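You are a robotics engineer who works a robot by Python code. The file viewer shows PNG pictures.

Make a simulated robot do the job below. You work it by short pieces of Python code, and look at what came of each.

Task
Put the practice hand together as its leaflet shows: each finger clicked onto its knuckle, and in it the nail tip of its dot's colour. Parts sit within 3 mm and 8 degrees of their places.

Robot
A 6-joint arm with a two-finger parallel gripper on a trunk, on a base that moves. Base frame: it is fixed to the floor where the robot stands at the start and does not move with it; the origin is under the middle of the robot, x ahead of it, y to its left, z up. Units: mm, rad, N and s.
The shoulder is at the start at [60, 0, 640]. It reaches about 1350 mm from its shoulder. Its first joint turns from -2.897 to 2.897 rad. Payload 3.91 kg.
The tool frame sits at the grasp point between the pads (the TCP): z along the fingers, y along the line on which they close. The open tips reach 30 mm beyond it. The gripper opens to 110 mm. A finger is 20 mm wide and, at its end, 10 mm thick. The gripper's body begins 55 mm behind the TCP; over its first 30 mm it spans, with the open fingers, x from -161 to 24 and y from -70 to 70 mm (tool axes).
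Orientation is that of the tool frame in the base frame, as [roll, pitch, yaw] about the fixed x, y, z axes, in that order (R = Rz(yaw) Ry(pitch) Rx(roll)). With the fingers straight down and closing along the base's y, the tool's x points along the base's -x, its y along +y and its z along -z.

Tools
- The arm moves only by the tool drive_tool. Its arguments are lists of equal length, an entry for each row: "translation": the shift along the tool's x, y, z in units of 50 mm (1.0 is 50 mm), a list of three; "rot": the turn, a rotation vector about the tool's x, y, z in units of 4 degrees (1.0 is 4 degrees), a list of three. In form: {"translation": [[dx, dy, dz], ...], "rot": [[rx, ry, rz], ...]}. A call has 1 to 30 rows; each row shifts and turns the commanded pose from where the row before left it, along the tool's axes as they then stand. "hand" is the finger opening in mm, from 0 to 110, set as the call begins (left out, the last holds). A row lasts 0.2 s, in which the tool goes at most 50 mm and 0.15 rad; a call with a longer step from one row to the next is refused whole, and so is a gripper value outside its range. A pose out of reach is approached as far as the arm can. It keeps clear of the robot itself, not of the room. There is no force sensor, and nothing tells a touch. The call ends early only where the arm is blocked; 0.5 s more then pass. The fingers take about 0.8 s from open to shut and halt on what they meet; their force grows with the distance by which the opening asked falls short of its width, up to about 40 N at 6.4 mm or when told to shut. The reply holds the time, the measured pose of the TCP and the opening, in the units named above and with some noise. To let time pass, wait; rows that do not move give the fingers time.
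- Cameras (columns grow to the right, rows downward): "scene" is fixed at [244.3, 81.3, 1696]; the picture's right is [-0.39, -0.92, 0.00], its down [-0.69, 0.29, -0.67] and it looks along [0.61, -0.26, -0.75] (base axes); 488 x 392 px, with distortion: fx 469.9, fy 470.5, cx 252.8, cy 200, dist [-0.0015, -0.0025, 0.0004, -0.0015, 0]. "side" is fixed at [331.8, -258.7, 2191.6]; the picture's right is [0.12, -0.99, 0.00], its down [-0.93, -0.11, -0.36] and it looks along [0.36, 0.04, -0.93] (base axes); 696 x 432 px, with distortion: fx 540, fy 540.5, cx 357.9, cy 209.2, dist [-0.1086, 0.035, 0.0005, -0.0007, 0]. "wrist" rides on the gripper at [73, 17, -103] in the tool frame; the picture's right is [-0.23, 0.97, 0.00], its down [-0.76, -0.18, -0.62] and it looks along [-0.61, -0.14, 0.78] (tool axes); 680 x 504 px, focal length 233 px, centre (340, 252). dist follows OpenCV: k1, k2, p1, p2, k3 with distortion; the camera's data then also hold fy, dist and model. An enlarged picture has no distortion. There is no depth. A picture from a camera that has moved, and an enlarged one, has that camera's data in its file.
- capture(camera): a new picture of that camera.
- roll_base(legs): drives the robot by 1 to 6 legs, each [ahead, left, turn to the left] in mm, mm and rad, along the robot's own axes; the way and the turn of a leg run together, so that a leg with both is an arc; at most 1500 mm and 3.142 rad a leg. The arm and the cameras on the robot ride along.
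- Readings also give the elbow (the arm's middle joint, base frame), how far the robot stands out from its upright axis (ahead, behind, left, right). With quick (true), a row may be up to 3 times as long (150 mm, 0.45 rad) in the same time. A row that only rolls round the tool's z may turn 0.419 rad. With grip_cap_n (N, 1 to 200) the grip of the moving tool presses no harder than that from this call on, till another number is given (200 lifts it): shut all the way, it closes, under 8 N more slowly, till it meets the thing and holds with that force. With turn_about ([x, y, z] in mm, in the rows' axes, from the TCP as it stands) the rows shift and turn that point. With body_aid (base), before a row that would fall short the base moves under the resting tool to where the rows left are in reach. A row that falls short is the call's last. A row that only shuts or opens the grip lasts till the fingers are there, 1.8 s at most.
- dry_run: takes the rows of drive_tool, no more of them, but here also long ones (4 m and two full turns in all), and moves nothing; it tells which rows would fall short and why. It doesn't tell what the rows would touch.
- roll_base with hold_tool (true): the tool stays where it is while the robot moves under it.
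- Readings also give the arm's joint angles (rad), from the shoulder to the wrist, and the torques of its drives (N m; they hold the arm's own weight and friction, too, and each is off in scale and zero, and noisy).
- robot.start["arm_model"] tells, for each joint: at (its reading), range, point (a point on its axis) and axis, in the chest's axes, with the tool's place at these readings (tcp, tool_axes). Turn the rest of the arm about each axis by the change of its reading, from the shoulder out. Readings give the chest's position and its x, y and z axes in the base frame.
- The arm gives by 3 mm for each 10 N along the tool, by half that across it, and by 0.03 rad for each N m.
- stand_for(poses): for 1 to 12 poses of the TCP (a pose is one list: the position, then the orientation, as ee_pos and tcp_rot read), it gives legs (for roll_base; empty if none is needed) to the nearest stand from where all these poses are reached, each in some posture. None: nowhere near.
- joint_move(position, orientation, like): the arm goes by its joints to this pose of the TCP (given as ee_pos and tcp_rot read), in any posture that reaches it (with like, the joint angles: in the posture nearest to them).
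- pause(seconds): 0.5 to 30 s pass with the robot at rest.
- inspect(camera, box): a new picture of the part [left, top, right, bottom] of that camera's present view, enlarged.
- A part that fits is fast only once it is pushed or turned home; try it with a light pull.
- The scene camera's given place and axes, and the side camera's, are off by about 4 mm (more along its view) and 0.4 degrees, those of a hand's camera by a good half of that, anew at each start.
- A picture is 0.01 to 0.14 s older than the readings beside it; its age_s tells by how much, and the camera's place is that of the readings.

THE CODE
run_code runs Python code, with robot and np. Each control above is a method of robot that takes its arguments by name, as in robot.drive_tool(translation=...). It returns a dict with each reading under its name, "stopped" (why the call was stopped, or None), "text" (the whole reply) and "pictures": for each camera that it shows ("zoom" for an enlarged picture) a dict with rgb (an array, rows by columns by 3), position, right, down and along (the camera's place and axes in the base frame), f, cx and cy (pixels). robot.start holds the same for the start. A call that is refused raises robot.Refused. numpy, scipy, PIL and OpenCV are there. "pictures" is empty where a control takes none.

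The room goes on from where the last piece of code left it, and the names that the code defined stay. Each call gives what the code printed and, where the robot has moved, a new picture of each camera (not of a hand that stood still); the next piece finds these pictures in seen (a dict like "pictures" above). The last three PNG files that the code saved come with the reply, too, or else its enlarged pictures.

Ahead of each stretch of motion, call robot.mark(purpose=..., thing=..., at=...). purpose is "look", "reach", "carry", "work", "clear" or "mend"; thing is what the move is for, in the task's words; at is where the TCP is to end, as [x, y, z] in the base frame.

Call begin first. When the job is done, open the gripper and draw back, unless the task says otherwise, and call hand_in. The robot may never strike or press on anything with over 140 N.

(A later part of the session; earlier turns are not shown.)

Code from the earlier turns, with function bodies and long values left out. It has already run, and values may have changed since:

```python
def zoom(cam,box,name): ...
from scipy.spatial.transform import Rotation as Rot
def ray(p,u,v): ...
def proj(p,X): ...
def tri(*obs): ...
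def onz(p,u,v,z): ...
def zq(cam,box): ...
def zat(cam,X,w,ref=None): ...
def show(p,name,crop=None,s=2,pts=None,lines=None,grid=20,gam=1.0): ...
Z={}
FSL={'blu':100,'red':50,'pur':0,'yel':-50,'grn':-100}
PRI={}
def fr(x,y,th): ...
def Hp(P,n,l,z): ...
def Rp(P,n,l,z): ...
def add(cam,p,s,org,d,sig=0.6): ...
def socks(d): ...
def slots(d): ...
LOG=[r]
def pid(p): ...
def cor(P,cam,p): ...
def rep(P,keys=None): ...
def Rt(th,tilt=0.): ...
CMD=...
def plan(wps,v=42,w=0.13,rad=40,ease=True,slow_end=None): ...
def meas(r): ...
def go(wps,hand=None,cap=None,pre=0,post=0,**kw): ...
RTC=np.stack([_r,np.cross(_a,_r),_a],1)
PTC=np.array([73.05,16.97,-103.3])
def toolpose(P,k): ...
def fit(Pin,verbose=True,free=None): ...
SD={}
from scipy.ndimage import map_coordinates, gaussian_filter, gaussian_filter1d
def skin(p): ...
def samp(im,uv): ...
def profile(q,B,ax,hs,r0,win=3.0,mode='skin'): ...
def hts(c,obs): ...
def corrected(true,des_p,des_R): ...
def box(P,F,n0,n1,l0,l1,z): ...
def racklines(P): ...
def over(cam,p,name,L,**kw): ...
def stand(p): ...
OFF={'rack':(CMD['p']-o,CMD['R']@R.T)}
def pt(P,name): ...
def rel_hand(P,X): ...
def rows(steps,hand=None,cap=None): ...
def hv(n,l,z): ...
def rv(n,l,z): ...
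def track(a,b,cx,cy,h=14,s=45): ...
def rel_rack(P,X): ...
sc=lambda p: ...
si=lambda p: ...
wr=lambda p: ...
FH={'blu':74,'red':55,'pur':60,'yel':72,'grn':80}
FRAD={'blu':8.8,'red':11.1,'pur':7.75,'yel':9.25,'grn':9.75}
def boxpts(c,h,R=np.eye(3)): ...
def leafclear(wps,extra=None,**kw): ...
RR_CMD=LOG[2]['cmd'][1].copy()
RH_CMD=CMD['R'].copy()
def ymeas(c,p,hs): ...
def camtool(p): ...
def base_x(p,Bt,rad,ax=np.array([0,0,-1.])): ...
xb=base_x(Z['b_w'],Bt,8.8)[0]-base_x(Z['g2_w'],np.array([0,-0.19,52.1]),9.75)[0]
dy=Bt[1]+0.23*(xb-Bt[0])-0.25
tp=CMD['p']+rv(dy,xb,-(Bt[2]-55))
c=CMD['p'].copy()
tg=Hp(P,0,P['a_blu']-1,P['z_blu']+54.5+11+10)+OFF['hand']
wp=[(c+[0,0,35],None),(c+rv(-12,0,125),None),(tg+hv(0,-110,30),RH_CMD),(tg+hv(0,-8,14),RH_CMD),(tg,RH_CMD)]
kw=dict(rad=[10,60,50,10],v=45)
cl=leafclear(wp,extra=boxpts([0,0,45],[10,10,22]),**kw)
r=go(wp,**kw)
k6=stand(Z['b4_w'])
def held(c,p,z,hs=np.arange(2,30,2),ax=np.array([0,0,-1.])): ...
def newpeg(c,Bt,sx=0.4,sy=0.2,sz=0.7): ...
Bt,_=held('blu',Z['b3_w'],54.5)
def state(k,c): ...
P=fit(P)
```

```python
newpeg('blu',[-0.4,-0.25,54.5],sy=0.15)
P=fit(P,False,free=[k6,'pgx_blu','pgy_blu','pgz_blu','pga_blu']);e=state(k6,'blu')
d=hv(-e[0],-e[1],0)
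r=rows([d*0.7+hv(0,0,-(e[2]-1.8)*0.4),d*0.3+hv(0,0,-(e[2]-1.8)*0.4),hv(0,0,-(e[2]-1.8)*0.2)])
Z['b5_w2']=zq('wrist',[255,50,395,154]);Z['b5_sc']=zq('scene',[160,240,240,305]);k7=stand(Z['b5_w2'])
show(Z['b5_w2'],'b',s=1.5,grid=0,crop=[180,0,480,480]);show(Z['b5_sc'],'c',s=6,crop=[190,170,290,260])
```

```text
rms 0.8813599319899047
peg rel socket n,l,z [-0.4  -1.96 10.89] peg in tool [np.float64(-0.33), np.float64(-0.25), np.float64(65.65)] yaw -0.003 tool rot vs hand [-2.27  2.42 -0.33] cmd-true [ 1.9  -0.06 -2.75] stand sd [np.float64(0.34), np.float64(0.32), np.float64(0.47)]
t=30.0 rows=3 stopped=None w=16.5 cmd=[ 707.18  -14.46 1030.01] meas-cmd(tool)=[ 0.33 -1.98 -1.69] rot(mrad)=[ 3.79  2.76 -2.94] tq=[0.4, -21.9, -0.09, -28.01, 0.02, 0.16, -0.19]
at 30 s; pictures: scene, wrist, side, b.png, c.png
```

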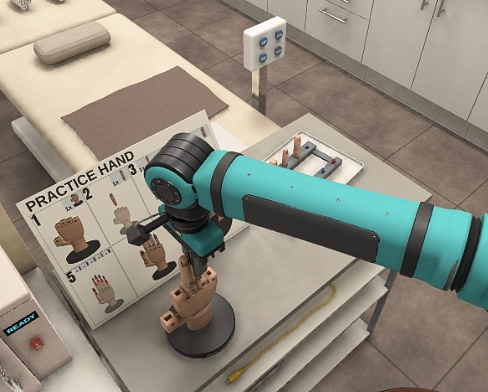

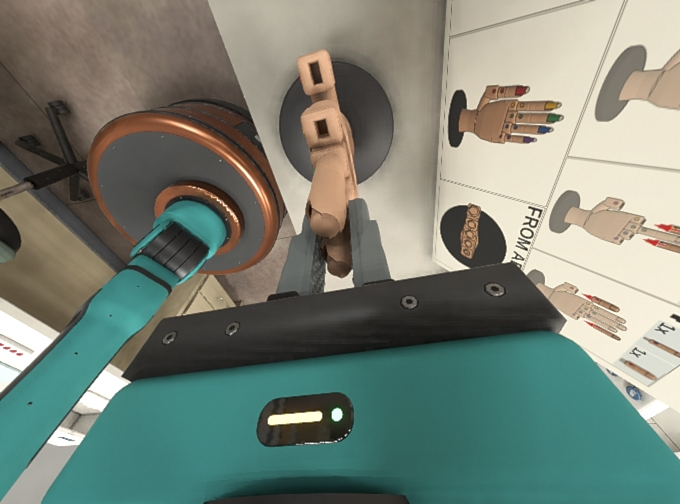

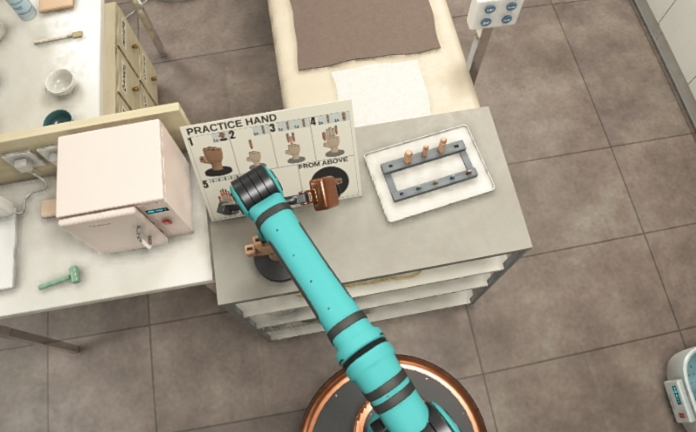

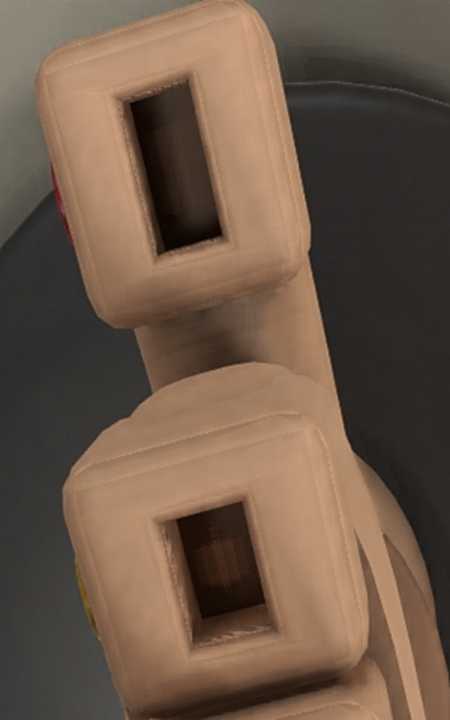

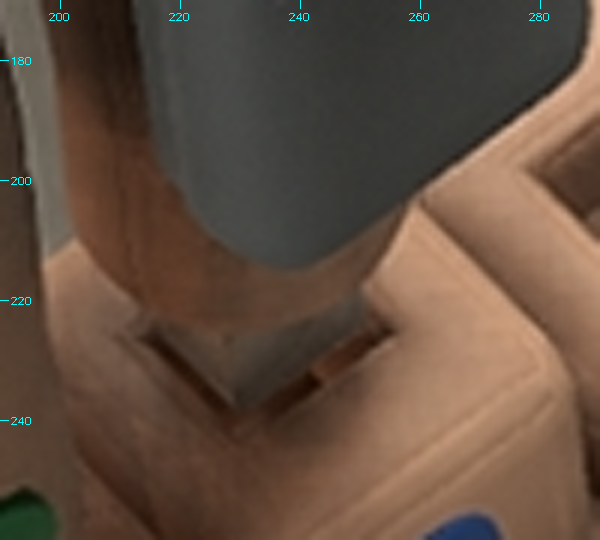

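```python
add('wrist',Z['b5_w2'],1.5,(180,0),socks({'red':[(193,73),(231,241),(154,262),(117,99)],'yel':[(247,494),(279,631),(188,651),(156,520)]}),sig=1.3)
add('scene',Z['b5_sc'],6,(190,170),{f'peg.{k7}.blu.FL':(242,412),f'peg.{k7}.blu.FR':(367,320)},sig=0.6)
P=fit(P,False,free=[k7,k6,'pgx_blu','pgy_blu','pgz_blu','pga_blu']);e=state(k7,'blu')
if np.abs(e[:2]).max()<0.7:
    r=rows([hv(-e[0]*.8,-e[1]*.8,-0.8),hv(0,0,-2),hv(0,0,-2.5),hv(0,0,-2)])
    Z['b6_w2']=zq('wrist',[255,50,395,154]);Z['b6_sc']=zq('scene',[160,240,240,305])
    print('pad shift px',track(Z['b5_sc'],Z['b6_sc'],215,160,h=20,s=25),'hand',track(Z['b5_sc'],Z['b6_sc'],325,237))
    show(Z['b6_sc'],'c',s=6,crop=[190,170,290,260])
```

```text
rms 0.8765619656525205
peg rel socket n,l,z [-0.12  0.31  1.54] peg in tool [np.float64(-0.32), np.float64(-0.27), np.float64(65.82)] yaw -0.003 tool rot vs hand [ 1.88  2.7  -0.85] cmd-true [ 1.84 -0.38 -2.65] stand sd [np.float64(0.32), np.float64(0.29), np.float64(0.42)]
t=31.1 rows=4 stopped=None w=16.5 cmd=[ 707.35  -14.66 1022.71] meas-cmd(tool)=[ 1.01 -1.18 -3.19] rot(mrad)=[ 3.79  3.76 -2.94] tq=[-0.23, -22.74, 0.43, -28.05, -0.05, 0.05, -0.29]
pad shift px (array([2.09, 8.8 ]), np.float32(0.9793475)) hand (array([-0.01, -0.01]), np.float32(0.9990984))
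at 31 s; pictures: scene, wrist, side, c.png
```

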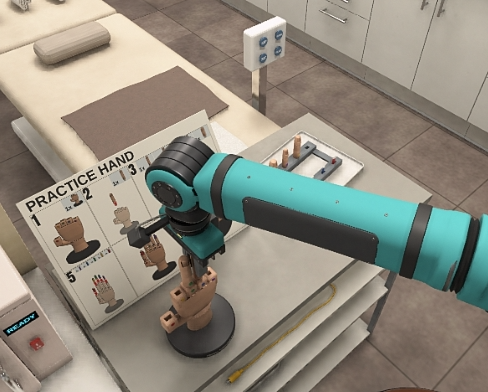

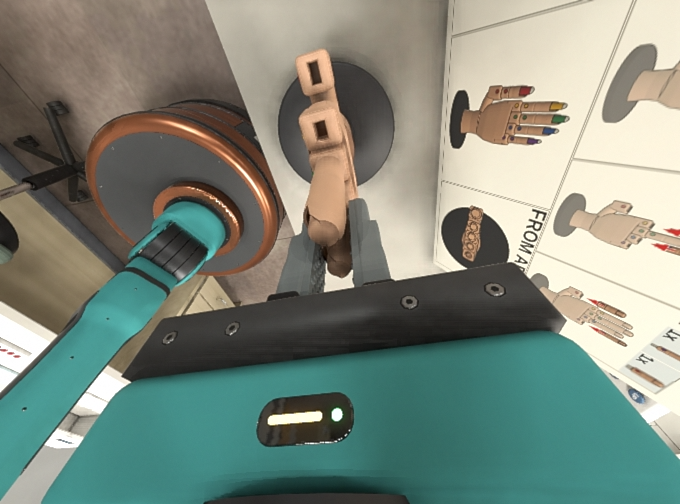

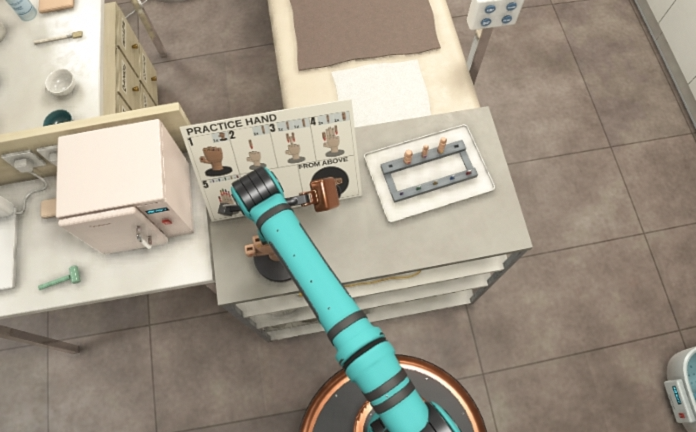

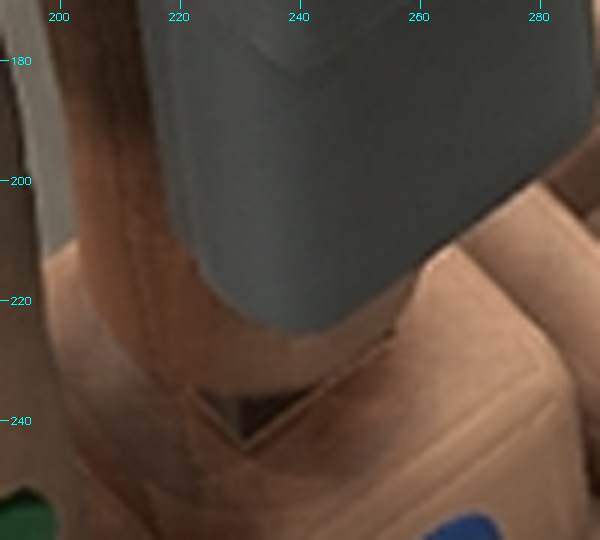

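```python
robot.mark(purpose='work',thing='ring finger (blue dot): click onto its knuckle',at=list(Hp(P,0,P['a_blu'],P['z_blu']+55)))
r=rows([hv(0,0,-3),hv(0,0,-3),hv(0,0,-2.5),hv(0,0,-2),hv(0,0,-1)])
A=zq('wrist',[255,50,395,154]);As=zq('scene',[160,240,240,305])
print('expected seated z',P['z_blu']+54.8,'read',r['ee_pos'][2])
r=rows([hv(0,0,3),hv(0,0,3),hv(0,0,2.3)])
B=zq('wrist',[255,50,395,154]);Bs=zq('scene',[160,240,240,305])
print('pressed->pulled wrist px',track(A,B,325,385,h=55,s=25),'scene pad',track(As,Bs,240,225,h=20,s=15),'hand',track(Z['b5_sc'],Bs,325,237))
show(Bs,'c',s=4,crop=[150,170,310,300])
```

```text
t=32.3 rows=5 stopped=None w=16.5 cmd=[ 707.35  -14.66 1011.21] meas-cmd(tool)=[ 1.12 -1.44 -9.19] rot(mrad)=[-1.21  2.76 -2.94] tq=[1.0, -13.49, -0.37, -16.95, -0.1, 0.35, -0.34]
expected seated z 1020.1016289840243 read 1020.4
t=33.1 rows=3 stopped=None w=16.5 cmd=[ 707.35  -14.66 1019.51] meas-cmd(tool)=[ 1.17 -1.34 -0.89] rot(mrad)=[ 0.79  0.76 -2.95] tq=[0.88, -21.95, 0.21, -29.05, -0.26, -0.41, -0.29]
pressed->pulled wrist px (array([-0.23,  0.18]), np.float32(0.99867696)) scene pad (array([-0.19, -0.  ]), np.float32(0.984048)) hand (array([-0.04, -0.07]), np.float32(0.9974142))
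at 33 s; pictures: scene, wrist, side, c.png
```

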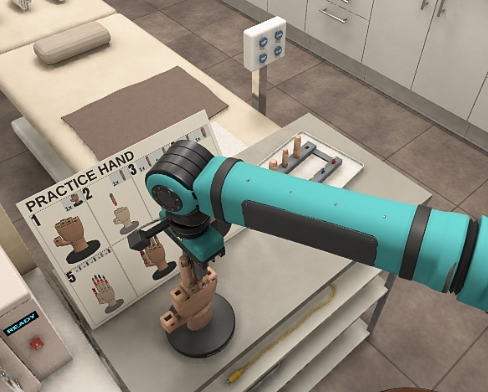

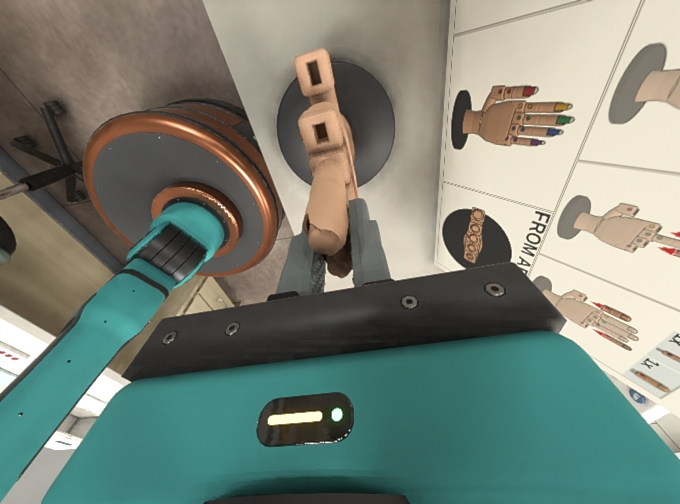

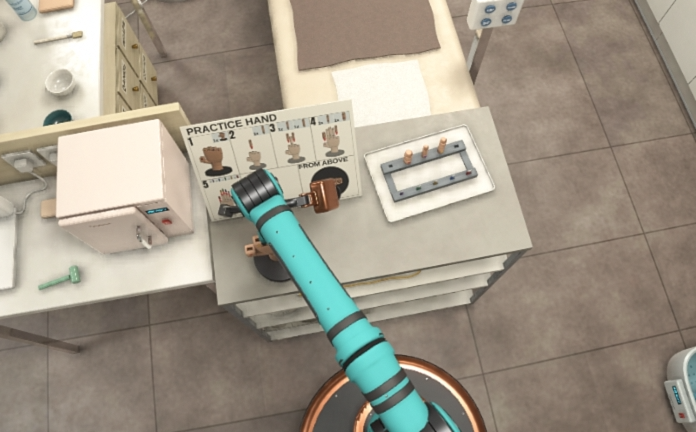

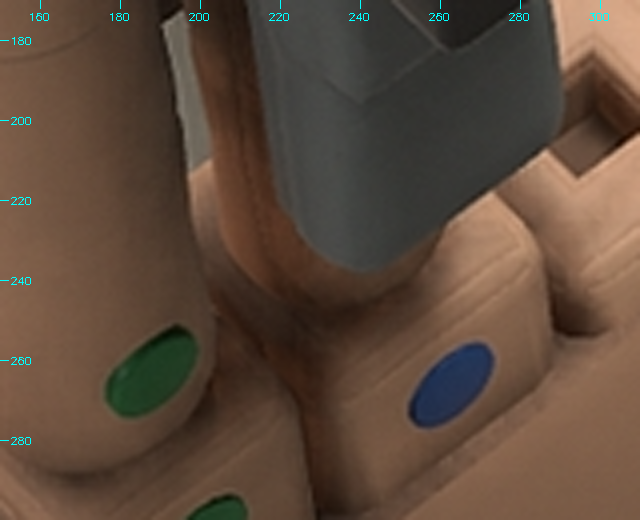

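```python
r=rows([hv(0,0,1.4)])
B=zq('wrist',[255,50,395,154]);Bs=zq('scene',[160,240,240,305])
print('pressed->pulled wrist px',track(A,B,325,385,h=55,s=25),'scene pad',track(As,Bs,240,225,h=20,s=15),'hand',track(Z['b5_sc'],Bs,325,237))
```

```text
t=33.5 rows=1 stopped=None w=16.5 cmd=[ 707.35  -14.66 1020.91] meas-cmd(tool)=[ 1.17 -1.35  0.51] rot(mrad)=[ 0.79  0.76 -2.95] tq=[1.02, -25.24, 0.12, -33.26, -0.21, -0.34, -0.24]
pressed->pulled wrist px (array([-0.22,  0.19]), np.float32(0.99870545)) scene pad (array([-0.18, -0.09]), np.float32(0.97899103)) hand (array([-0.13, -0.16]), np.float32(0.9934658))
at 34 s; pictures: scene, wrist, side, 121_zoom.png, 122_zoom.png
```

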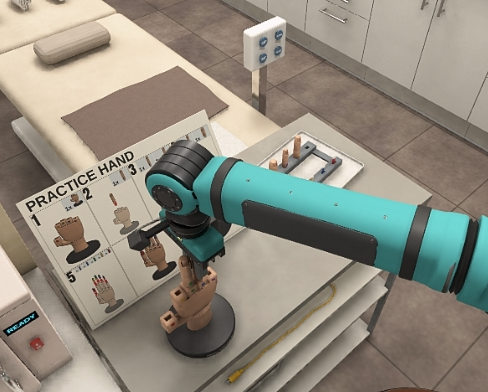

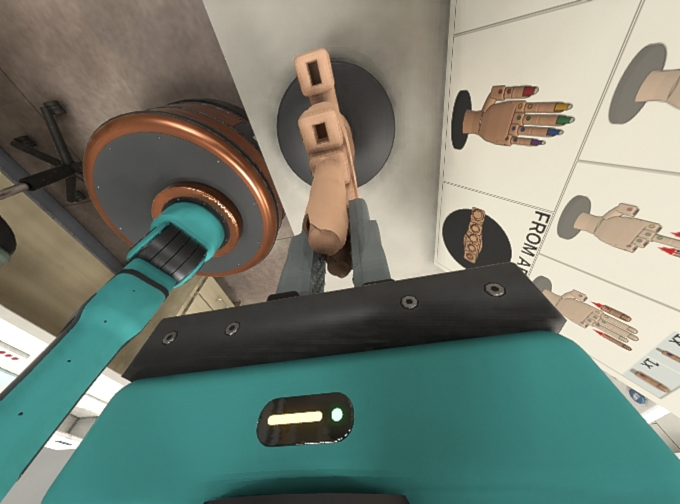

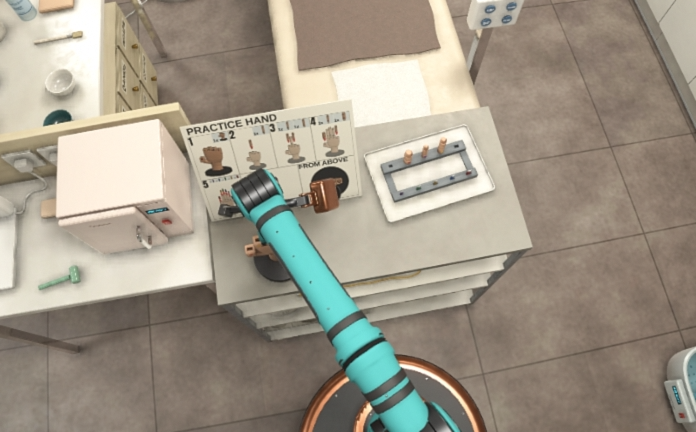

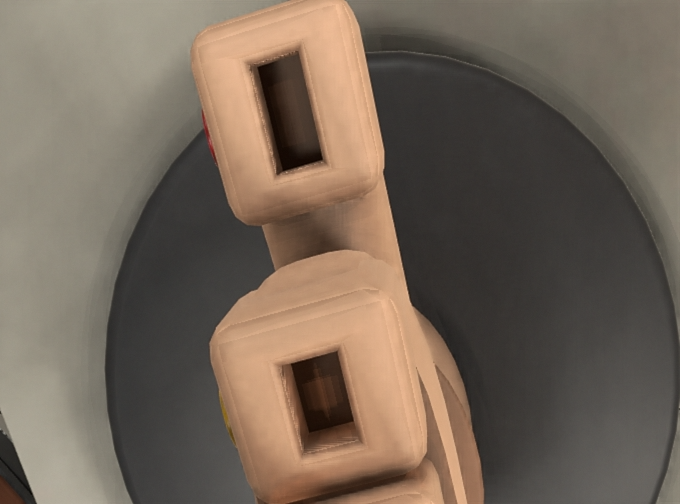

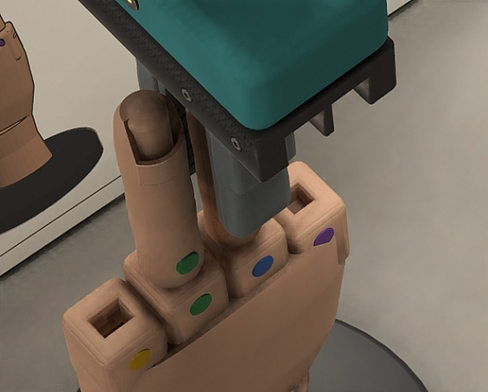

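```python
def release(thing,w=36):
    robot.mark(purpose='clear',thing=thing,at=list(CMD['p']+[0,0,70]))
    return go([],hand=w,post=1)
def fetch(c,thing,h,up=95):
    c0=CMD['p'].copy();tg=Rp(P,0,FSL[c],P['rz']+FH[c]+45)+OFF['rack'][0]+rv(0.5,0.5,0)
    wp=[(c0+[0,0,up],None),(Rp(P,-35,FSL[c]+70,P['rz']+FH[c]+115),RR_CMD),(tg+[0,0,25],RR_CMD),(tg,RR_CMD)]
    kw=dict(rad=[28,60,15],v=45);cl=leafclear(wp,**kw);print(cl);assert cl[0]>20
    robot.mark(purpose='reach',thing=thing,at=list(Rp(P,0,FSL[c],P['rz']+h)))
    go(wp,**kw)
    p=zq('wrist',[275,150,401,244]);Bt=ymeas(c,p,np.arange(3,FH[c]-18,3));xb,sx=base_x(p,Bt,FRAD[c]);xb+=1.22
    dy=Bt[1]+0.23*(xb-Bt[0])-0.25;print('x,y',xb,sx,dy);assert abs(xb)<4 and abs(dy)<4
    tp=CMD['p']+rv(dy,xb,-(Bt[2]-h))
    go([(np.r_[tp[:2],CMD['p'][2]-14],None),(tp,None)],rad=8,v=22)
    p=zq('wrist',[270,180,410,295]);Bt=ymeas(c,p,np.arange(3,FH[c]-15,3));print('held',held(c,p,(Bt[2]+h)/2))
    Z[c+'_open']=p;show(p,'a',s=1,grid=0,crop=[120,0,560,504])
    return Bt
release('ring finger (blue dot)')
Bt=fetch('yel','index finger (yellow dot)',50)
```

```text
t=34.1 rows=1 stopped=None w=35.8 cmd=[ 707.35  -14.66 1020.91] meas-cmd(tool)=[ 1.69 -2.22 -2.19] rot(mrad)=[ 1.79 -1.24 -1.95] tq=[0.23, -22.77, 0.06, -28.02, 0.05, 0.22, -0.22]
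(np.float64(89.1), 18)
t=38.9 rows=18 stopped=None w=35.8 cmd=[1058.32 -403.87  936.46] meas-cmd(tool)=[ 2.79 -0.35 -0.74] rot(mrad)=[0.68 3.39 1.54] tq=[-0.4, -47.39, 0.19, -27.71, 0.07, -0.09, -0.18]
n good 11 r 9.28 off 0.11 sd 0.19 finger base in tool [  0.35  -1.99 116.84]
x,y 0.048033264150784794 0.16739996140105445 -2.312001368003629
t=40.5 rows=5 stopped=None w=35.8 cmd=[1056.21 -404.81  869.63] meas-cmd(tool)=[ 1.74 -0.84 -0.98] rot(mrad)=[0.68 3.39 1.54] tq=[-0.83, -48.03, 0.12, -27.44, -0.12, -0.03, -0.15]
n good 13 r 9.31 off 0.38 sd 0.04 finger base in tool [-0.45  0.22 49.92]
held (array([-0.37,  0.19, 49.96]), 9)
at 41 s; pictures: scene, wrist, side, a.png
```

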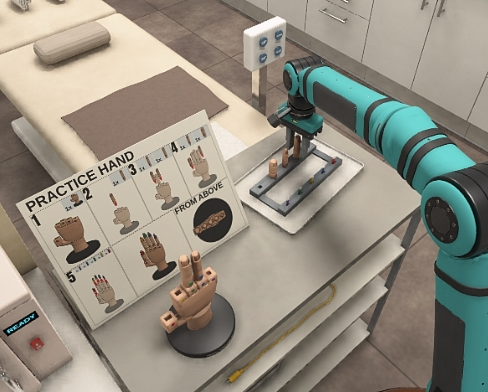

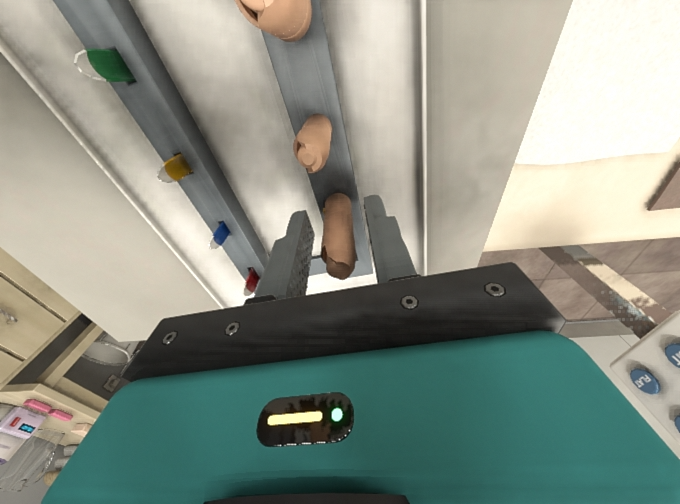

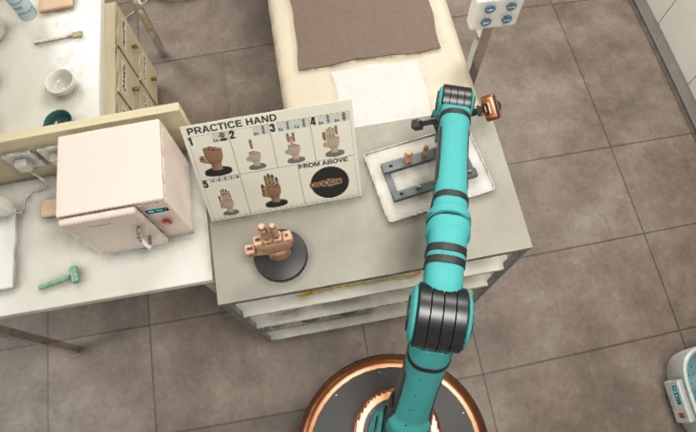

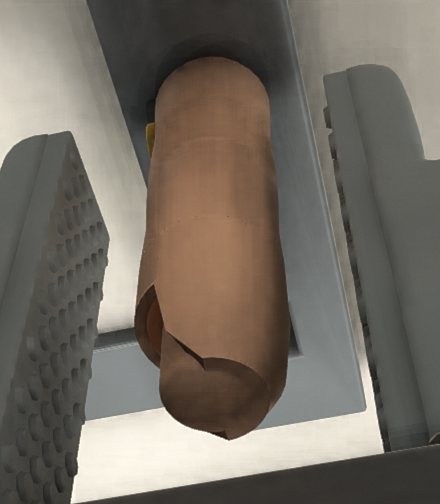

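```python
Z['ny_w']=zq('wrist',[125,130,238,214]);Z['ng_w']=zq('wrist',[50,25,163,109]);Z['nb_w']=zq('wrist',[175,210,288,294])
r=go([],hand=0,post=1);assert 16<r['width']<20
robot.mark(purpose='carry',thing='index finger (yellow dot)',at=list(Hp(P,0,P['a_yel'],P['z_yel']+50)))
OFF['hand']=np.array([2.0,-0.4,-2.6])
c=CMD['p'].copy();tg=Hp(P,0,P['a_yel']+1,P['z_yel']+50+11+8)+OFF['hand']
top=np.r_[tg[:2],1135.]
wp=[(c+[0,0,35],None),(c+rv(-10,0,150),None),(top+hv(15,-130,0),RH_CMD),(top+hv(0,5,0),RH_CMD),(tg+hv(0,1,15),RH_CMD),(tg,RH_CMD)]
kw=dict(rad=[10,70,60,22,10],v=45)
cl=leafclear(wp,extra=boxpts([0,0,45],[10,10,22]),**kw);print(cl);assert cl[0]>15
r=go(wp,**kw)
Z['y_w']=zq('wrist',[282,125,395,209]);Z['y_sc']=zq('scene',[145,255,225,320]);k8=stand(Z['y_w'])
show(Z['y_w'],'a',s=2,grid=0,crop=[170,0,500,460]);show(Z['y_sc'],'c',s=5,crop=[130,140,290,290])
```

```text
t=41.4 rows=1 stopped=None w=17.7 cmd=[1056.21 -404.81  869.63] meas-cmd(tool)=[ 1.6  -1.24 -1.28] rot(mrad)=[0.68 3.39 1.54] tq=[0.02, -48.05, 0.02, -28.31, -0.07, 0.04, -0.21]
(np.float64(107.7), 22)
t=46.9 rows=22 stopped=None w=17.7 cmd=[ 691.71   29.54 1030.68] meas-cmd(tool)=[ 2.87 -1.66 -1.62] rot(mrad)=[ 3.98  1.76 -3.95] tq=[0.32, -26.36, 0.2, -27.79, 0.01, 0.12, -0.2]
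at 47 s; pictures: scene, wrist, side, a.png, c.png
```

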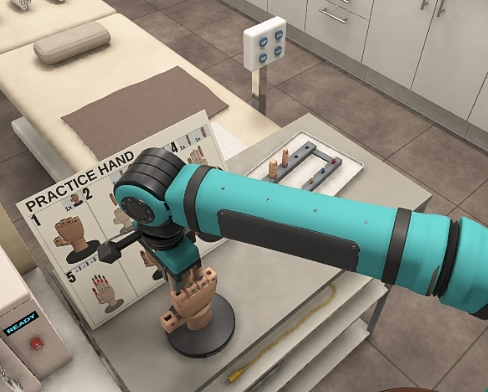

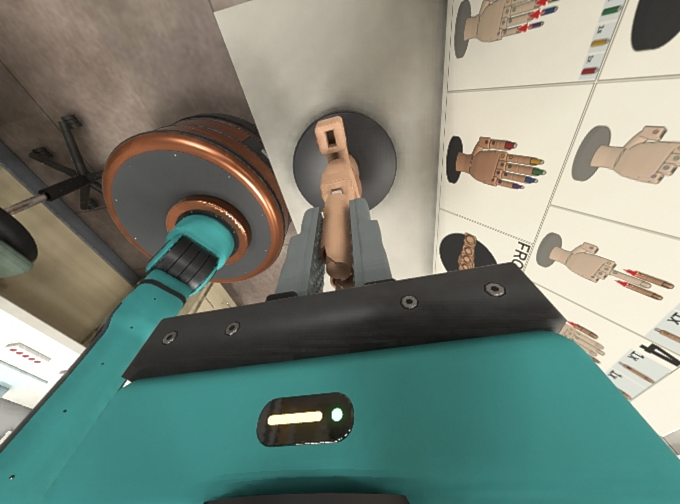

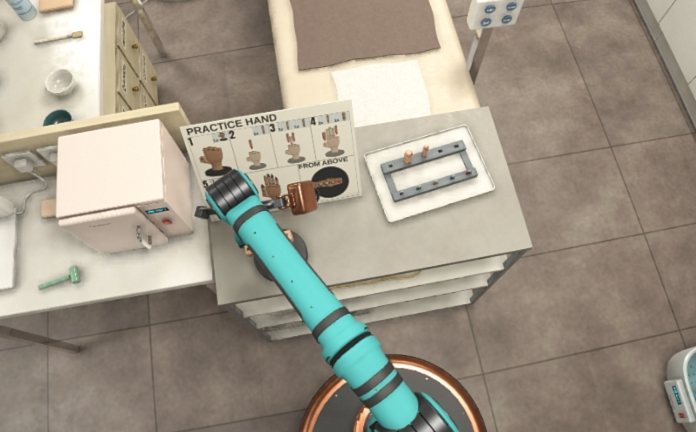

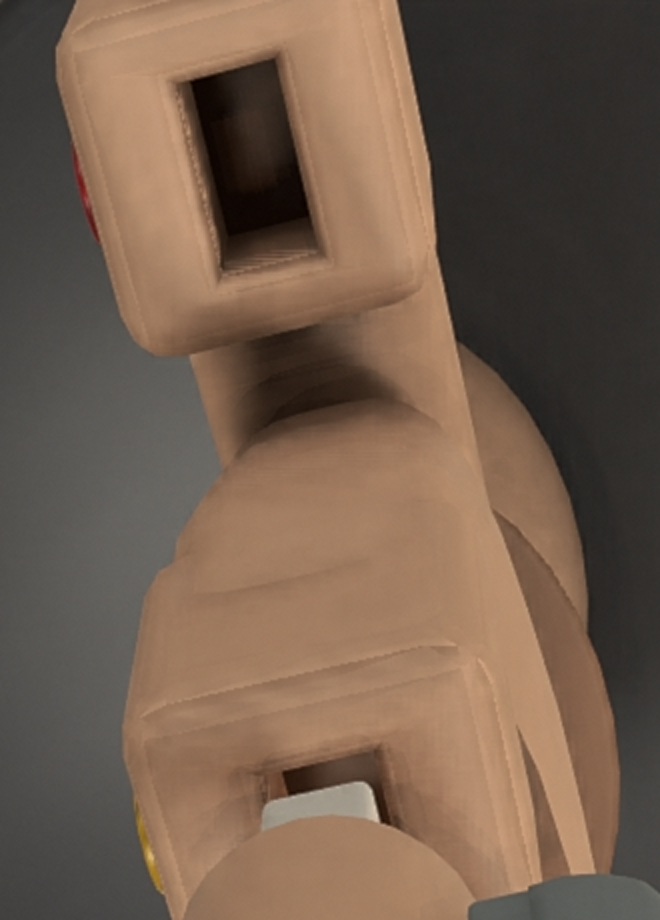

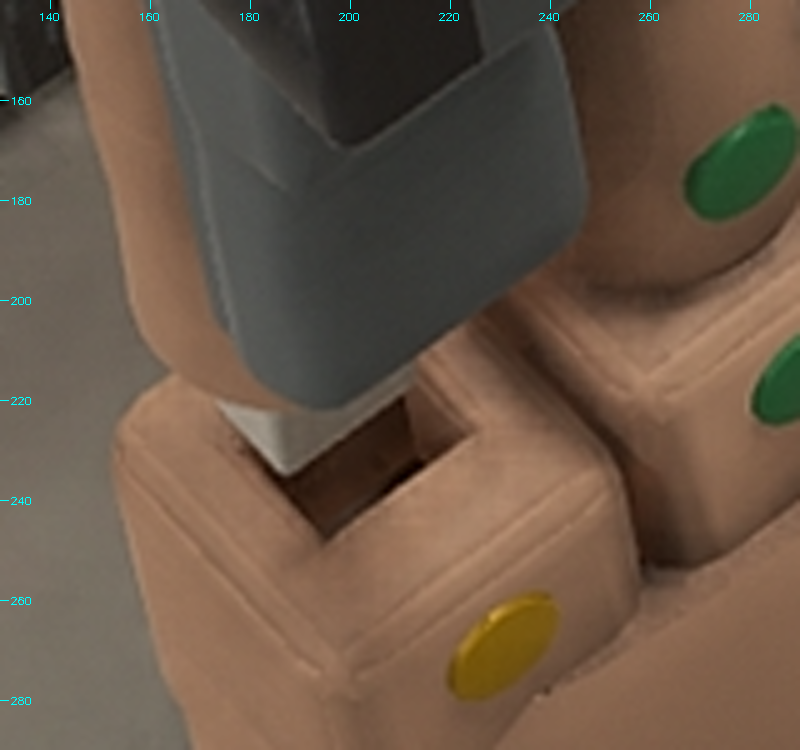

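```python
newpeg('yel',[-0.37,-0.25,50.0],sy=0.2)
add('wrist',Z['y_w'],2,(170,0),socks({'red':[(283,50),(327,259),(220,283),(174,82)],'yel':[(384,745),None,None,(258,774)]}),sig=1.3)
add('wrist',Z['y_w'],2,(170,0),{f'peg.{k8}.yel.FL':(263,803),f'peg.{k8}.yel.BL':(371,779)},sig=1.0)
add('scene',Z['y_sc'],5,(130,140),{f'peg.{k8}.yel.BL':(219,408),f'peg.{k8}.yel.FL':(287,478),f'peg.{k8}.yel.FR':(414,384)},sig=0.5)
add('scene',Z['y_sc'],5,(130,140),socks({'yel':[None,None,(482,434),(328,545)]}),sig=0.5)
P=fit(P,True,free=[k8,'pgx_yel','pgy_yel','pgz_yel','pga_yel']);e=state(k8,'yel')
d=hv(-e[0],-e[1],0)
r=rows([d*0.7+hv(0,0,-(e[2]-1.5)*0.35),d*0.3+hv(0,0,-(e[2]-1.5)*0.4),hv(0,0,-(e[2]-1.5)*0.25)])
Z['y2_w']=zq('wrist',[282,125,395,209]);Z['y2_sc']=zq('scene',[145,255,225,320]);k9=stand(Z['y2_w'])
show(Z['y2_w'],'a',s=2,grid=0,crop=[170,0,500,460]);show(Z['y2_sc'],'c',s=6,crop=[150,190,250,270])
```

```text
rms 0.8835245656304112
  big scene sock.red.BR [-1.89 -0.89]
  big wrist slot.yel.BR [1.14 2.24]
peg rel socket n,l,z [0.1  1.84 7.12] peg in tool [np.float64(-0.34), np.float64(-0.1), np.float64(61.06)] yaw -0.0 tool rot vs hand [0.19 5.09 1.33] cmd-true [ 2.08 -1.29 -1.78] stand sd [np.float64(0.37), np.float64(0.31), np.float64(0.47)]
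t=47.8 rows=3 stopped=None w=17.7 cmd=[ 692.23   27.77 1025.06] meas-cmd(tool)=[ 2.45 -2.98 -2.84] rot(mrad)=[ 1.79  1.76 -3.94] tq=[-0.38, -25.54, -0.88, -28.06, -0.05, 0.09, -0.17]
at 48 s; pictures: scene, wrist, side, a.png, c.png
```

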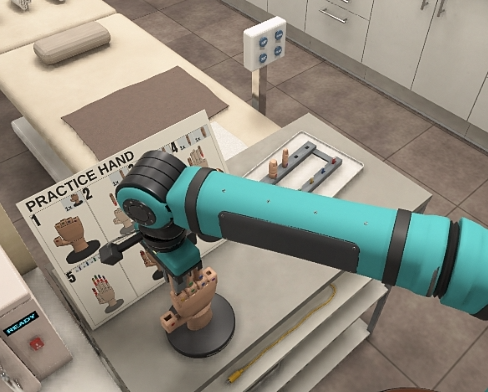

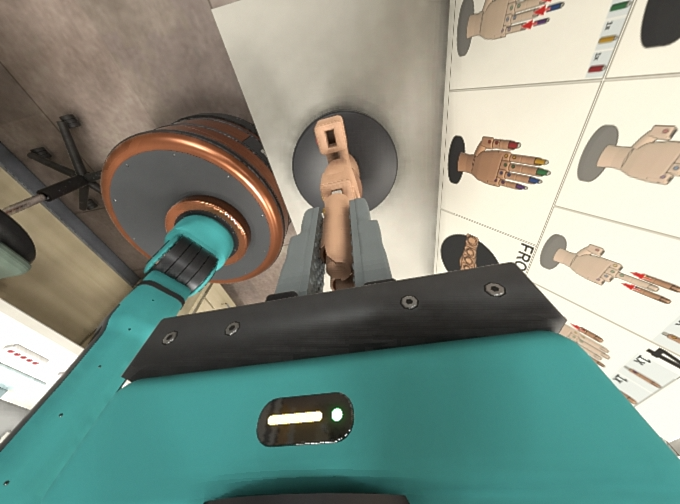

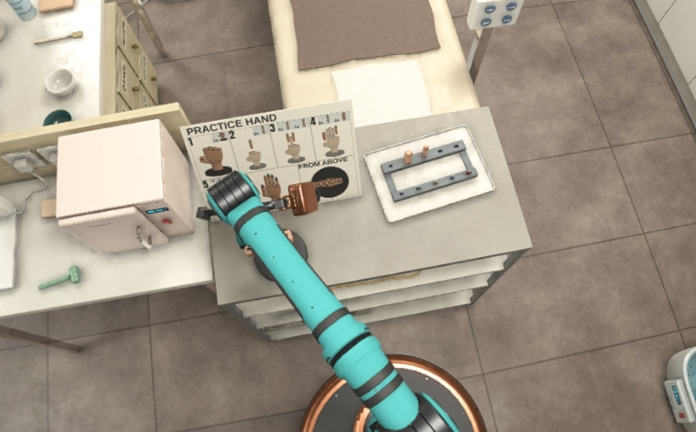

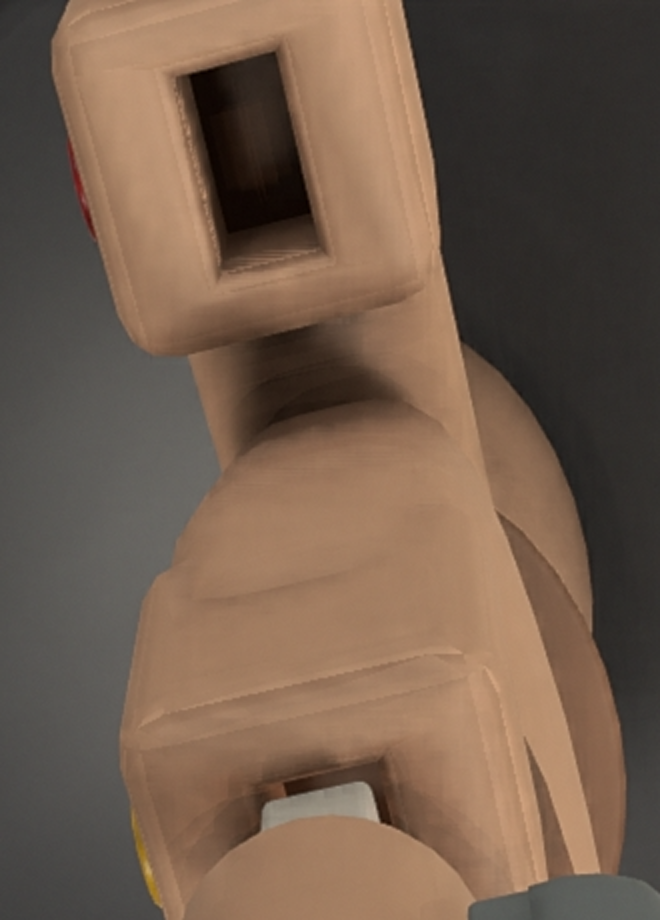

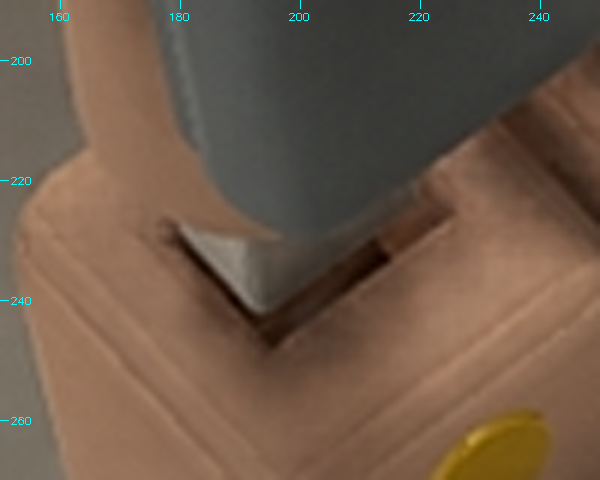

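```python
add('wrist',Z['y2_w'],2,(170,0),socks({'red':[(283,44),(329,257),(220,282),(172,76)],'yel':[(387,755),None,None,(256,785)]}),sig=1.3)
add('scene',Z['y2_sc'],6,(150,190),{f'peg.{k9}.yel.FL':(260,316),f'peg.{k9}.yel.BL':(180,230)},sig=0.5)
P=fit(P,False,free=[k9]);e=state(k9,'yel')
def seat(c,thing,e,scbox,wbox,wpt,hpt,press=6.0,pull=2.6):
    assert np.abs(e[:2]).max()<0.7
    t0=LOG[-1]['joint torques'][3]; S0=zq('scene',scbox)
    r=rows([hv(-e[0]*.8,-e[1]*.8,-0.8),hv(0,0,-2),hv(0,0,-2.5),hv(0,0,-2)])
    if r['joint torques'][3]-t0>3: print('RESISTANCE'); return
    robot.mark(purpose='work',thing=thing+': click onto its knuckle',at=list(Hp(P,0,P.get('a_'+c,0),P['z_'+c]+50)))
    rest=e[2]+11-7.3+press
    r=rows([hv(0,0,-rest*f) for f in(.26,.26,.22,.17,.09)])
    A=zq('wrist',wbox)
    r=rows([hv(0,0,(press+pull)*f) for f in(.36,.36,.28)])
    B=zq('wrist',wbox);Bs=zq('scene',scbox)
    print('pressed->pulled wrist px',track(A,B,*wpt,h=50,s=25),'hand in scene',track(S0,Bs,*hpt))
    show(Bs,'c',s=1.5,grid=0)
seat('yel','index finger (yellow dot)',e,[145,255,225,320],[282,125,395,209],(300,110),(231,270))
print('expected seated z',P['z_yel']+50)
```

```text
rms 0.8737643092449048
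peg rel socket n,l,z [-0.33  0.58  2.34] peg in tool [np.float64(-0.34), np.float64(-0.1), np.float64(61.06)] yaw -0.0 tool rot vs hand [0.44 5.34 1.57] cmd-true [ 2.57 -1.72 -2.62] stand sd [np.float64(0.35), np.float64(0.3), np.float64(0.23)]
t=49.0 rows=4 stopped=None w=17.7 cmd=[ 692.63   27.42 1017.76] meas-cmd(tool)=[ 2.74 -2.46 -3.44] rot(mrad)=[ 2.79  6.75 -1.93] tq=[0.77, -23.12, 0.05, -27.91, -0.02, 0.36, -0.24]
t=50.2 rows=5 stopped=None w=17.7 cmd=[ 692.63   27.42 1005.72] meas-cmd(tool)=[ 2.97 -2.15 -9.38] rot(mrad)=[-1.21  2.76 -1.94] tq=[1.82, -16.92, 0.04, -15.69, -0.55, 0.8, -0.19]
t=51.0 rows=3 stopped=None w=17.7 cmd=[ 692.63   27.42 1014.32] meas-cmd(tool)=[ 2.93 -2.09 -0.78] rot(mrad)=[-1.21  2.76 -1.94] tq=[1.5, -27.42, -0.11, -29.39, -0.56, 0.64, -0.32]
pressed->pulled wrist px (array([ 0.31, -0.71]), np.float32(0.9964442)) hand in scene (array([43.17, 45.  ]), np.float32(0.67027783))
expected seated z 1014.2824214135252
at 51 s; pictures: scene, wrist, side, c.png
```

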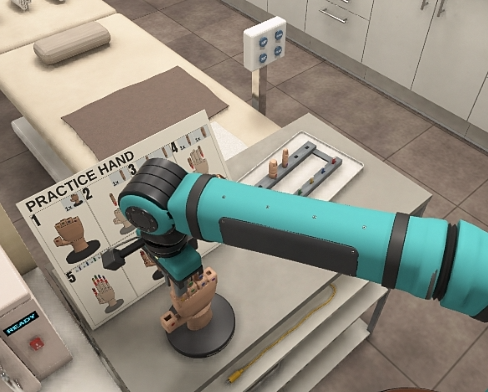

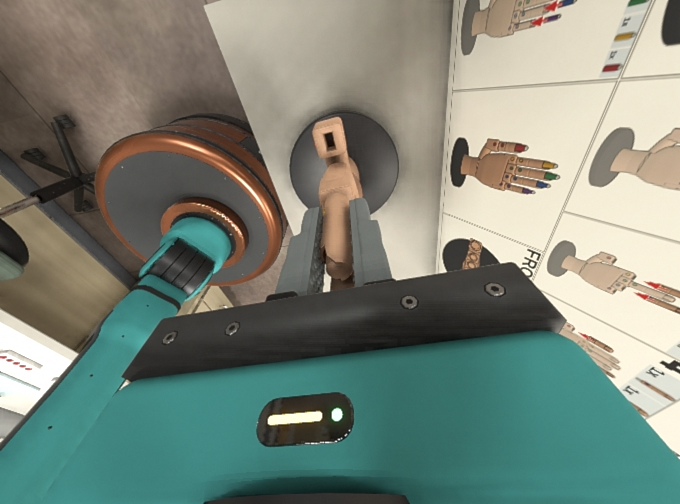

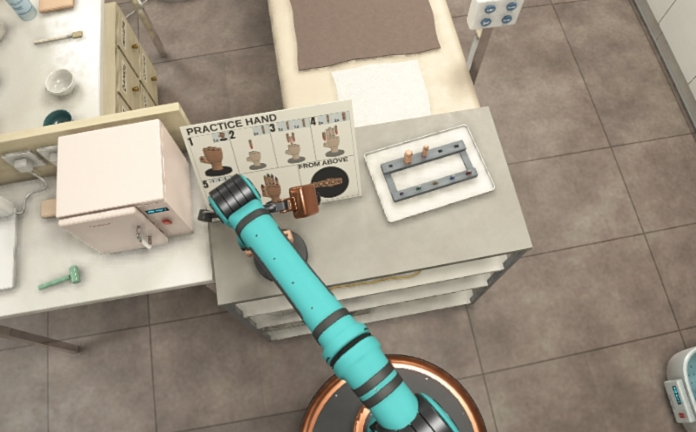

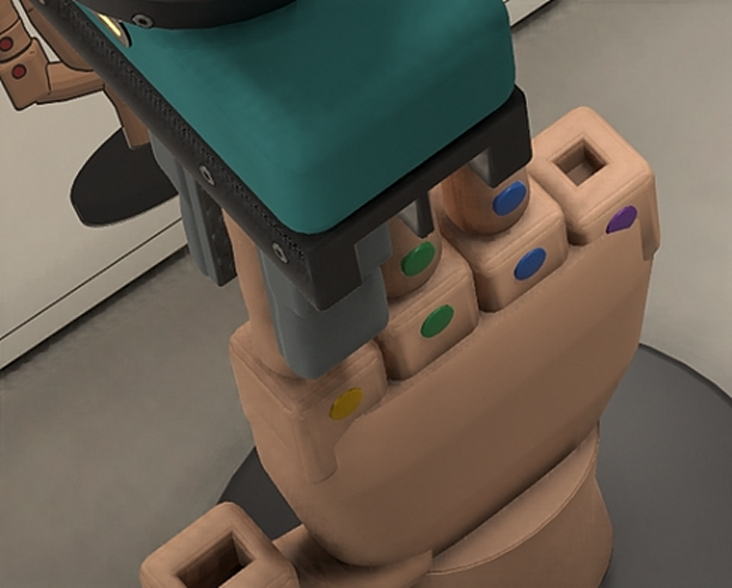

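```python
A=zq('wrist',[282,125,395,209])
r=rows([hv(0,0,1.2)])
B=zq('wrist',[282,125,395,209]);Bs=zq('scene',[145,255,225,320])
print('wrist px',track(A,B,300,110,h=50,s=25),'hand',track(Z['y_sc'],Bs,400,125,h=30,s=10));show(Bs,'c',s=0.5,grid=0);
```

```text
t=51.5 rows=1 stopped=None w=17.7 cmd=[ 692.63   27.42 1015.52] meas-cmd(tool)=[ 2.92 -2.09  0.32] rot(mrad)=[-1.21  2.76 -1.94] tq=[1.82, -30.51, -0.2, -33.69, -0.5, 0.68, -0.27]
wrist px (array([-0.  , -0.01]), np.float32(0.9995282)) hand (array([ 0.1 , -0.12]), np.float32(0.99703574))
at 52 s; pictures: scene, wrist, side, c.png
```

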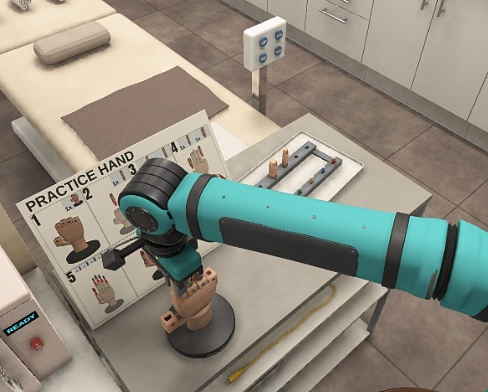

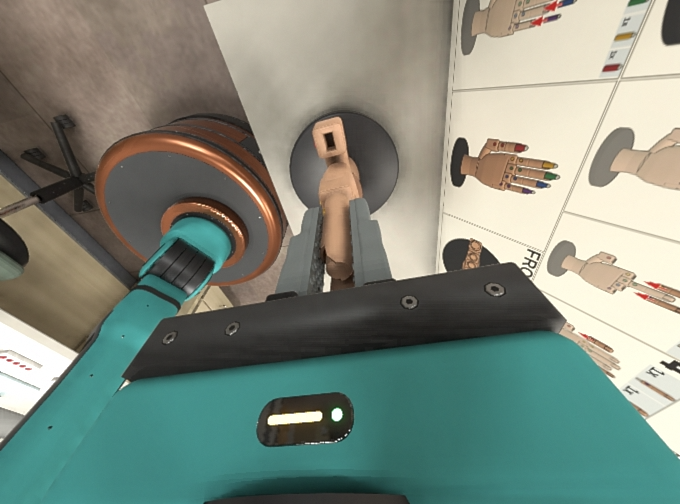

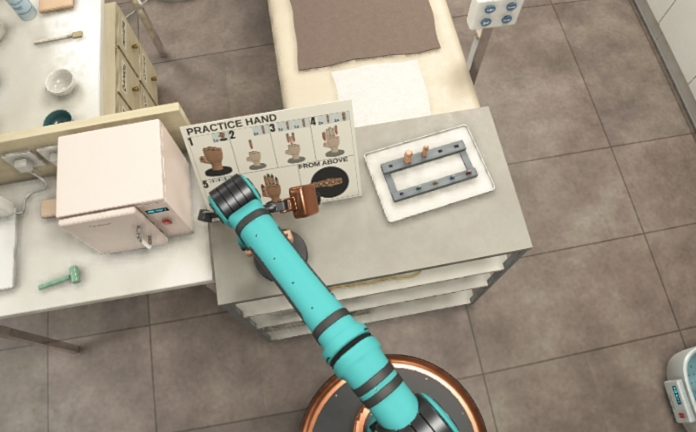

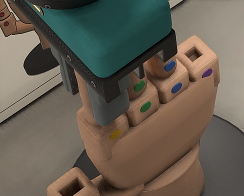

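```python
release('index finger (yellow dot)')
OFF['rack']=(np.array([1.2,-2.4,-1.1]),None)
Bt=fetch('pur','little finger (purple dot)',50,up=112)
```

```text
t=52.1 rows=1 stopped=None w=35.8 cmd=[ 692.63   27.42 1015.52] meas-cmd(tool)=[ 1.37 -1.24 -2.98] rot(mrad)=[-0.21  3.76 -1.93] tq=[-0.4, -24.23, -0.2, -28.49, -0.08, 0.29, -0.08]
(np.float64(71.2), 18)
t=56.8 rows=18 stopped=None w=35.8 cmd=[1035.96 -359.26  924.51] meas-cmd(tool)=[ 2.25 -0.87 -1.5 ] rot(mrad)=[-0.32  1.4   0.54] tq=[-0.68, -44.6, 0.26, -26.92, 0.08, -0.08, -0.22]
n good 9 r 7.75 off 0.41 sd 0.02 finger base in tool [  0.11  -0.13 104.72]
x,y 0.9054197571973691 0.018716189596250495 -0.20088927753872185
t=58.1 rows=4 stopped=None w=35.8 cmd=[1035.39 -358.53  869.79] meas-cmd(tool)=[ 3.15 -1.91 -2.33] rot(mrad)=[-0.32  1.4   0.54] tq=[-0.01, -45.32, 0.21, -27.45, 0.0, 0.03, -0.15]
n good 11 r 7.86 off 0.67 sd 0.18 finger base in tool [-1.97  0.34 51.26]
held (array([-1.59,  0.5 , 50.63]), 13)
at 58 s; pictures: scene, wrist, side, a.png
```

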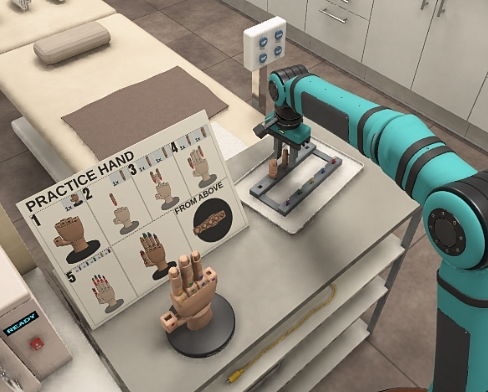

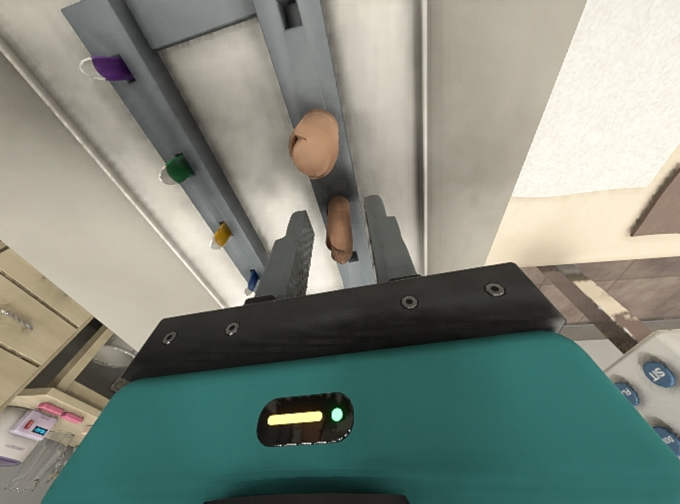

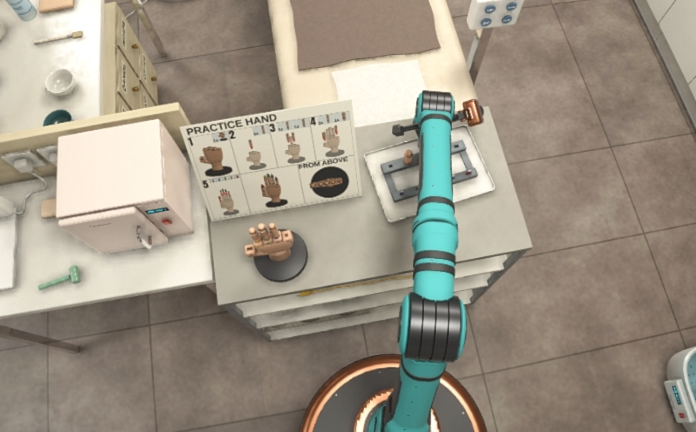

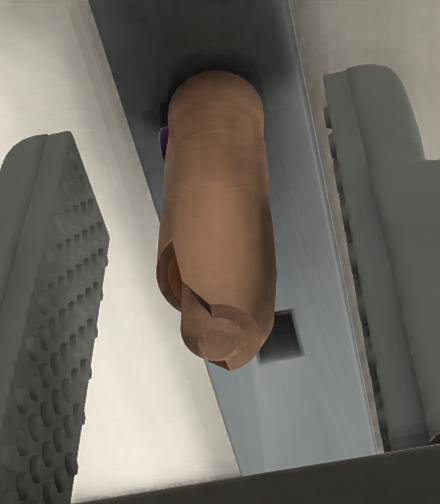

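```python
Z['np_w']=zq('wrist',[50,25,163,109]);Z['ng_w2']=zq('wrist',[125,130,238,214]);Z['ny_w2']=zq('wrist',[175,200,288,284])
r=rows([rv(0.5,0,0),rv(0,0,0),rv(0,0,0)],hand=0);assert 13<r['width']<16
Z['p_shut']=zq('wrist',[270,180,410,295]);print(base_x(Z['p_shut'],np.array([-1.6,-0.25,50.8]),7.75)[0]+1.22)
robot.mark(purpose='carry',thing='little finger (purple dot)',at=list(Hp(P,0,P['a_pur']+1.6,P['z_pur']+50.7)))
OFF['hand']=np.array([2.0,-0.6,-2.6])
c=CMD['p'].copy();tg=Hp(P,0,P['a_pur']+1.6-0.7,P['z_pur']+50.7+11+7)+OFF['hand']
wp=[(c+[0,0,35],None),(c+rv(-12,0,135),None),(tg+hv(0,-110,35),RH_CMD),(tg+hv(0,-7,14),RH_CMD),(tg,RH_CMD)]
kw=dict(rad=[10,60,50,10],v=45)
cl=leafclear(wp,extra=boxpts([0,0,45],[10,10,22]),**kw);print(cl);assert cl[0]>15
r=go(wp,**kw)
Z['p_w']=zq('wrist',[250,5,390,109]);Z['p_w2']=zq('wrist',[240,110,400,270]);Z['p_sc']=zq('scene',[170,235,250,300]);k10=stand(Z['p_w'])
show(Z['p_w'],'a',s=1.5,grid=0,crop=[120,0,480,400]);show(Z['p_w2'],'b',s=1.5,grid=0,crop=[160,0,480,504]);show(Z['p_sc'],'c',s=5,crop=[150,140,310,290])
```

```text
t=59.0 rows=3 stopped=None w=14.5 cmd=[1035.84 -358.31  869.79] meas-cmd(tool)=[ 2.85 -2.01 -2.43] rot(mrad)=[1.68 1.4  0.53] tq=[0.54, -45.23, 0.53, -28.01, -0.02, 0.02, -0.21]
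-1.4678823542610486
(np.float64(94.3), 17)
t=63.6 rows=17 stopped=None w=14.5 cmd=[ 714.51  -36.05 1022.43] meas-cmd(tool)=[ 0.77 -1.74 -2.67] rot(mrad)=[ 2.78 -0.25  1.05] tq=[0.01, -22.48, 0.02, -28.81, 0.0, 0.23, -0.25]
at 64 s; pictures: scene, wrist, side, a.png, b.png, c.png
```

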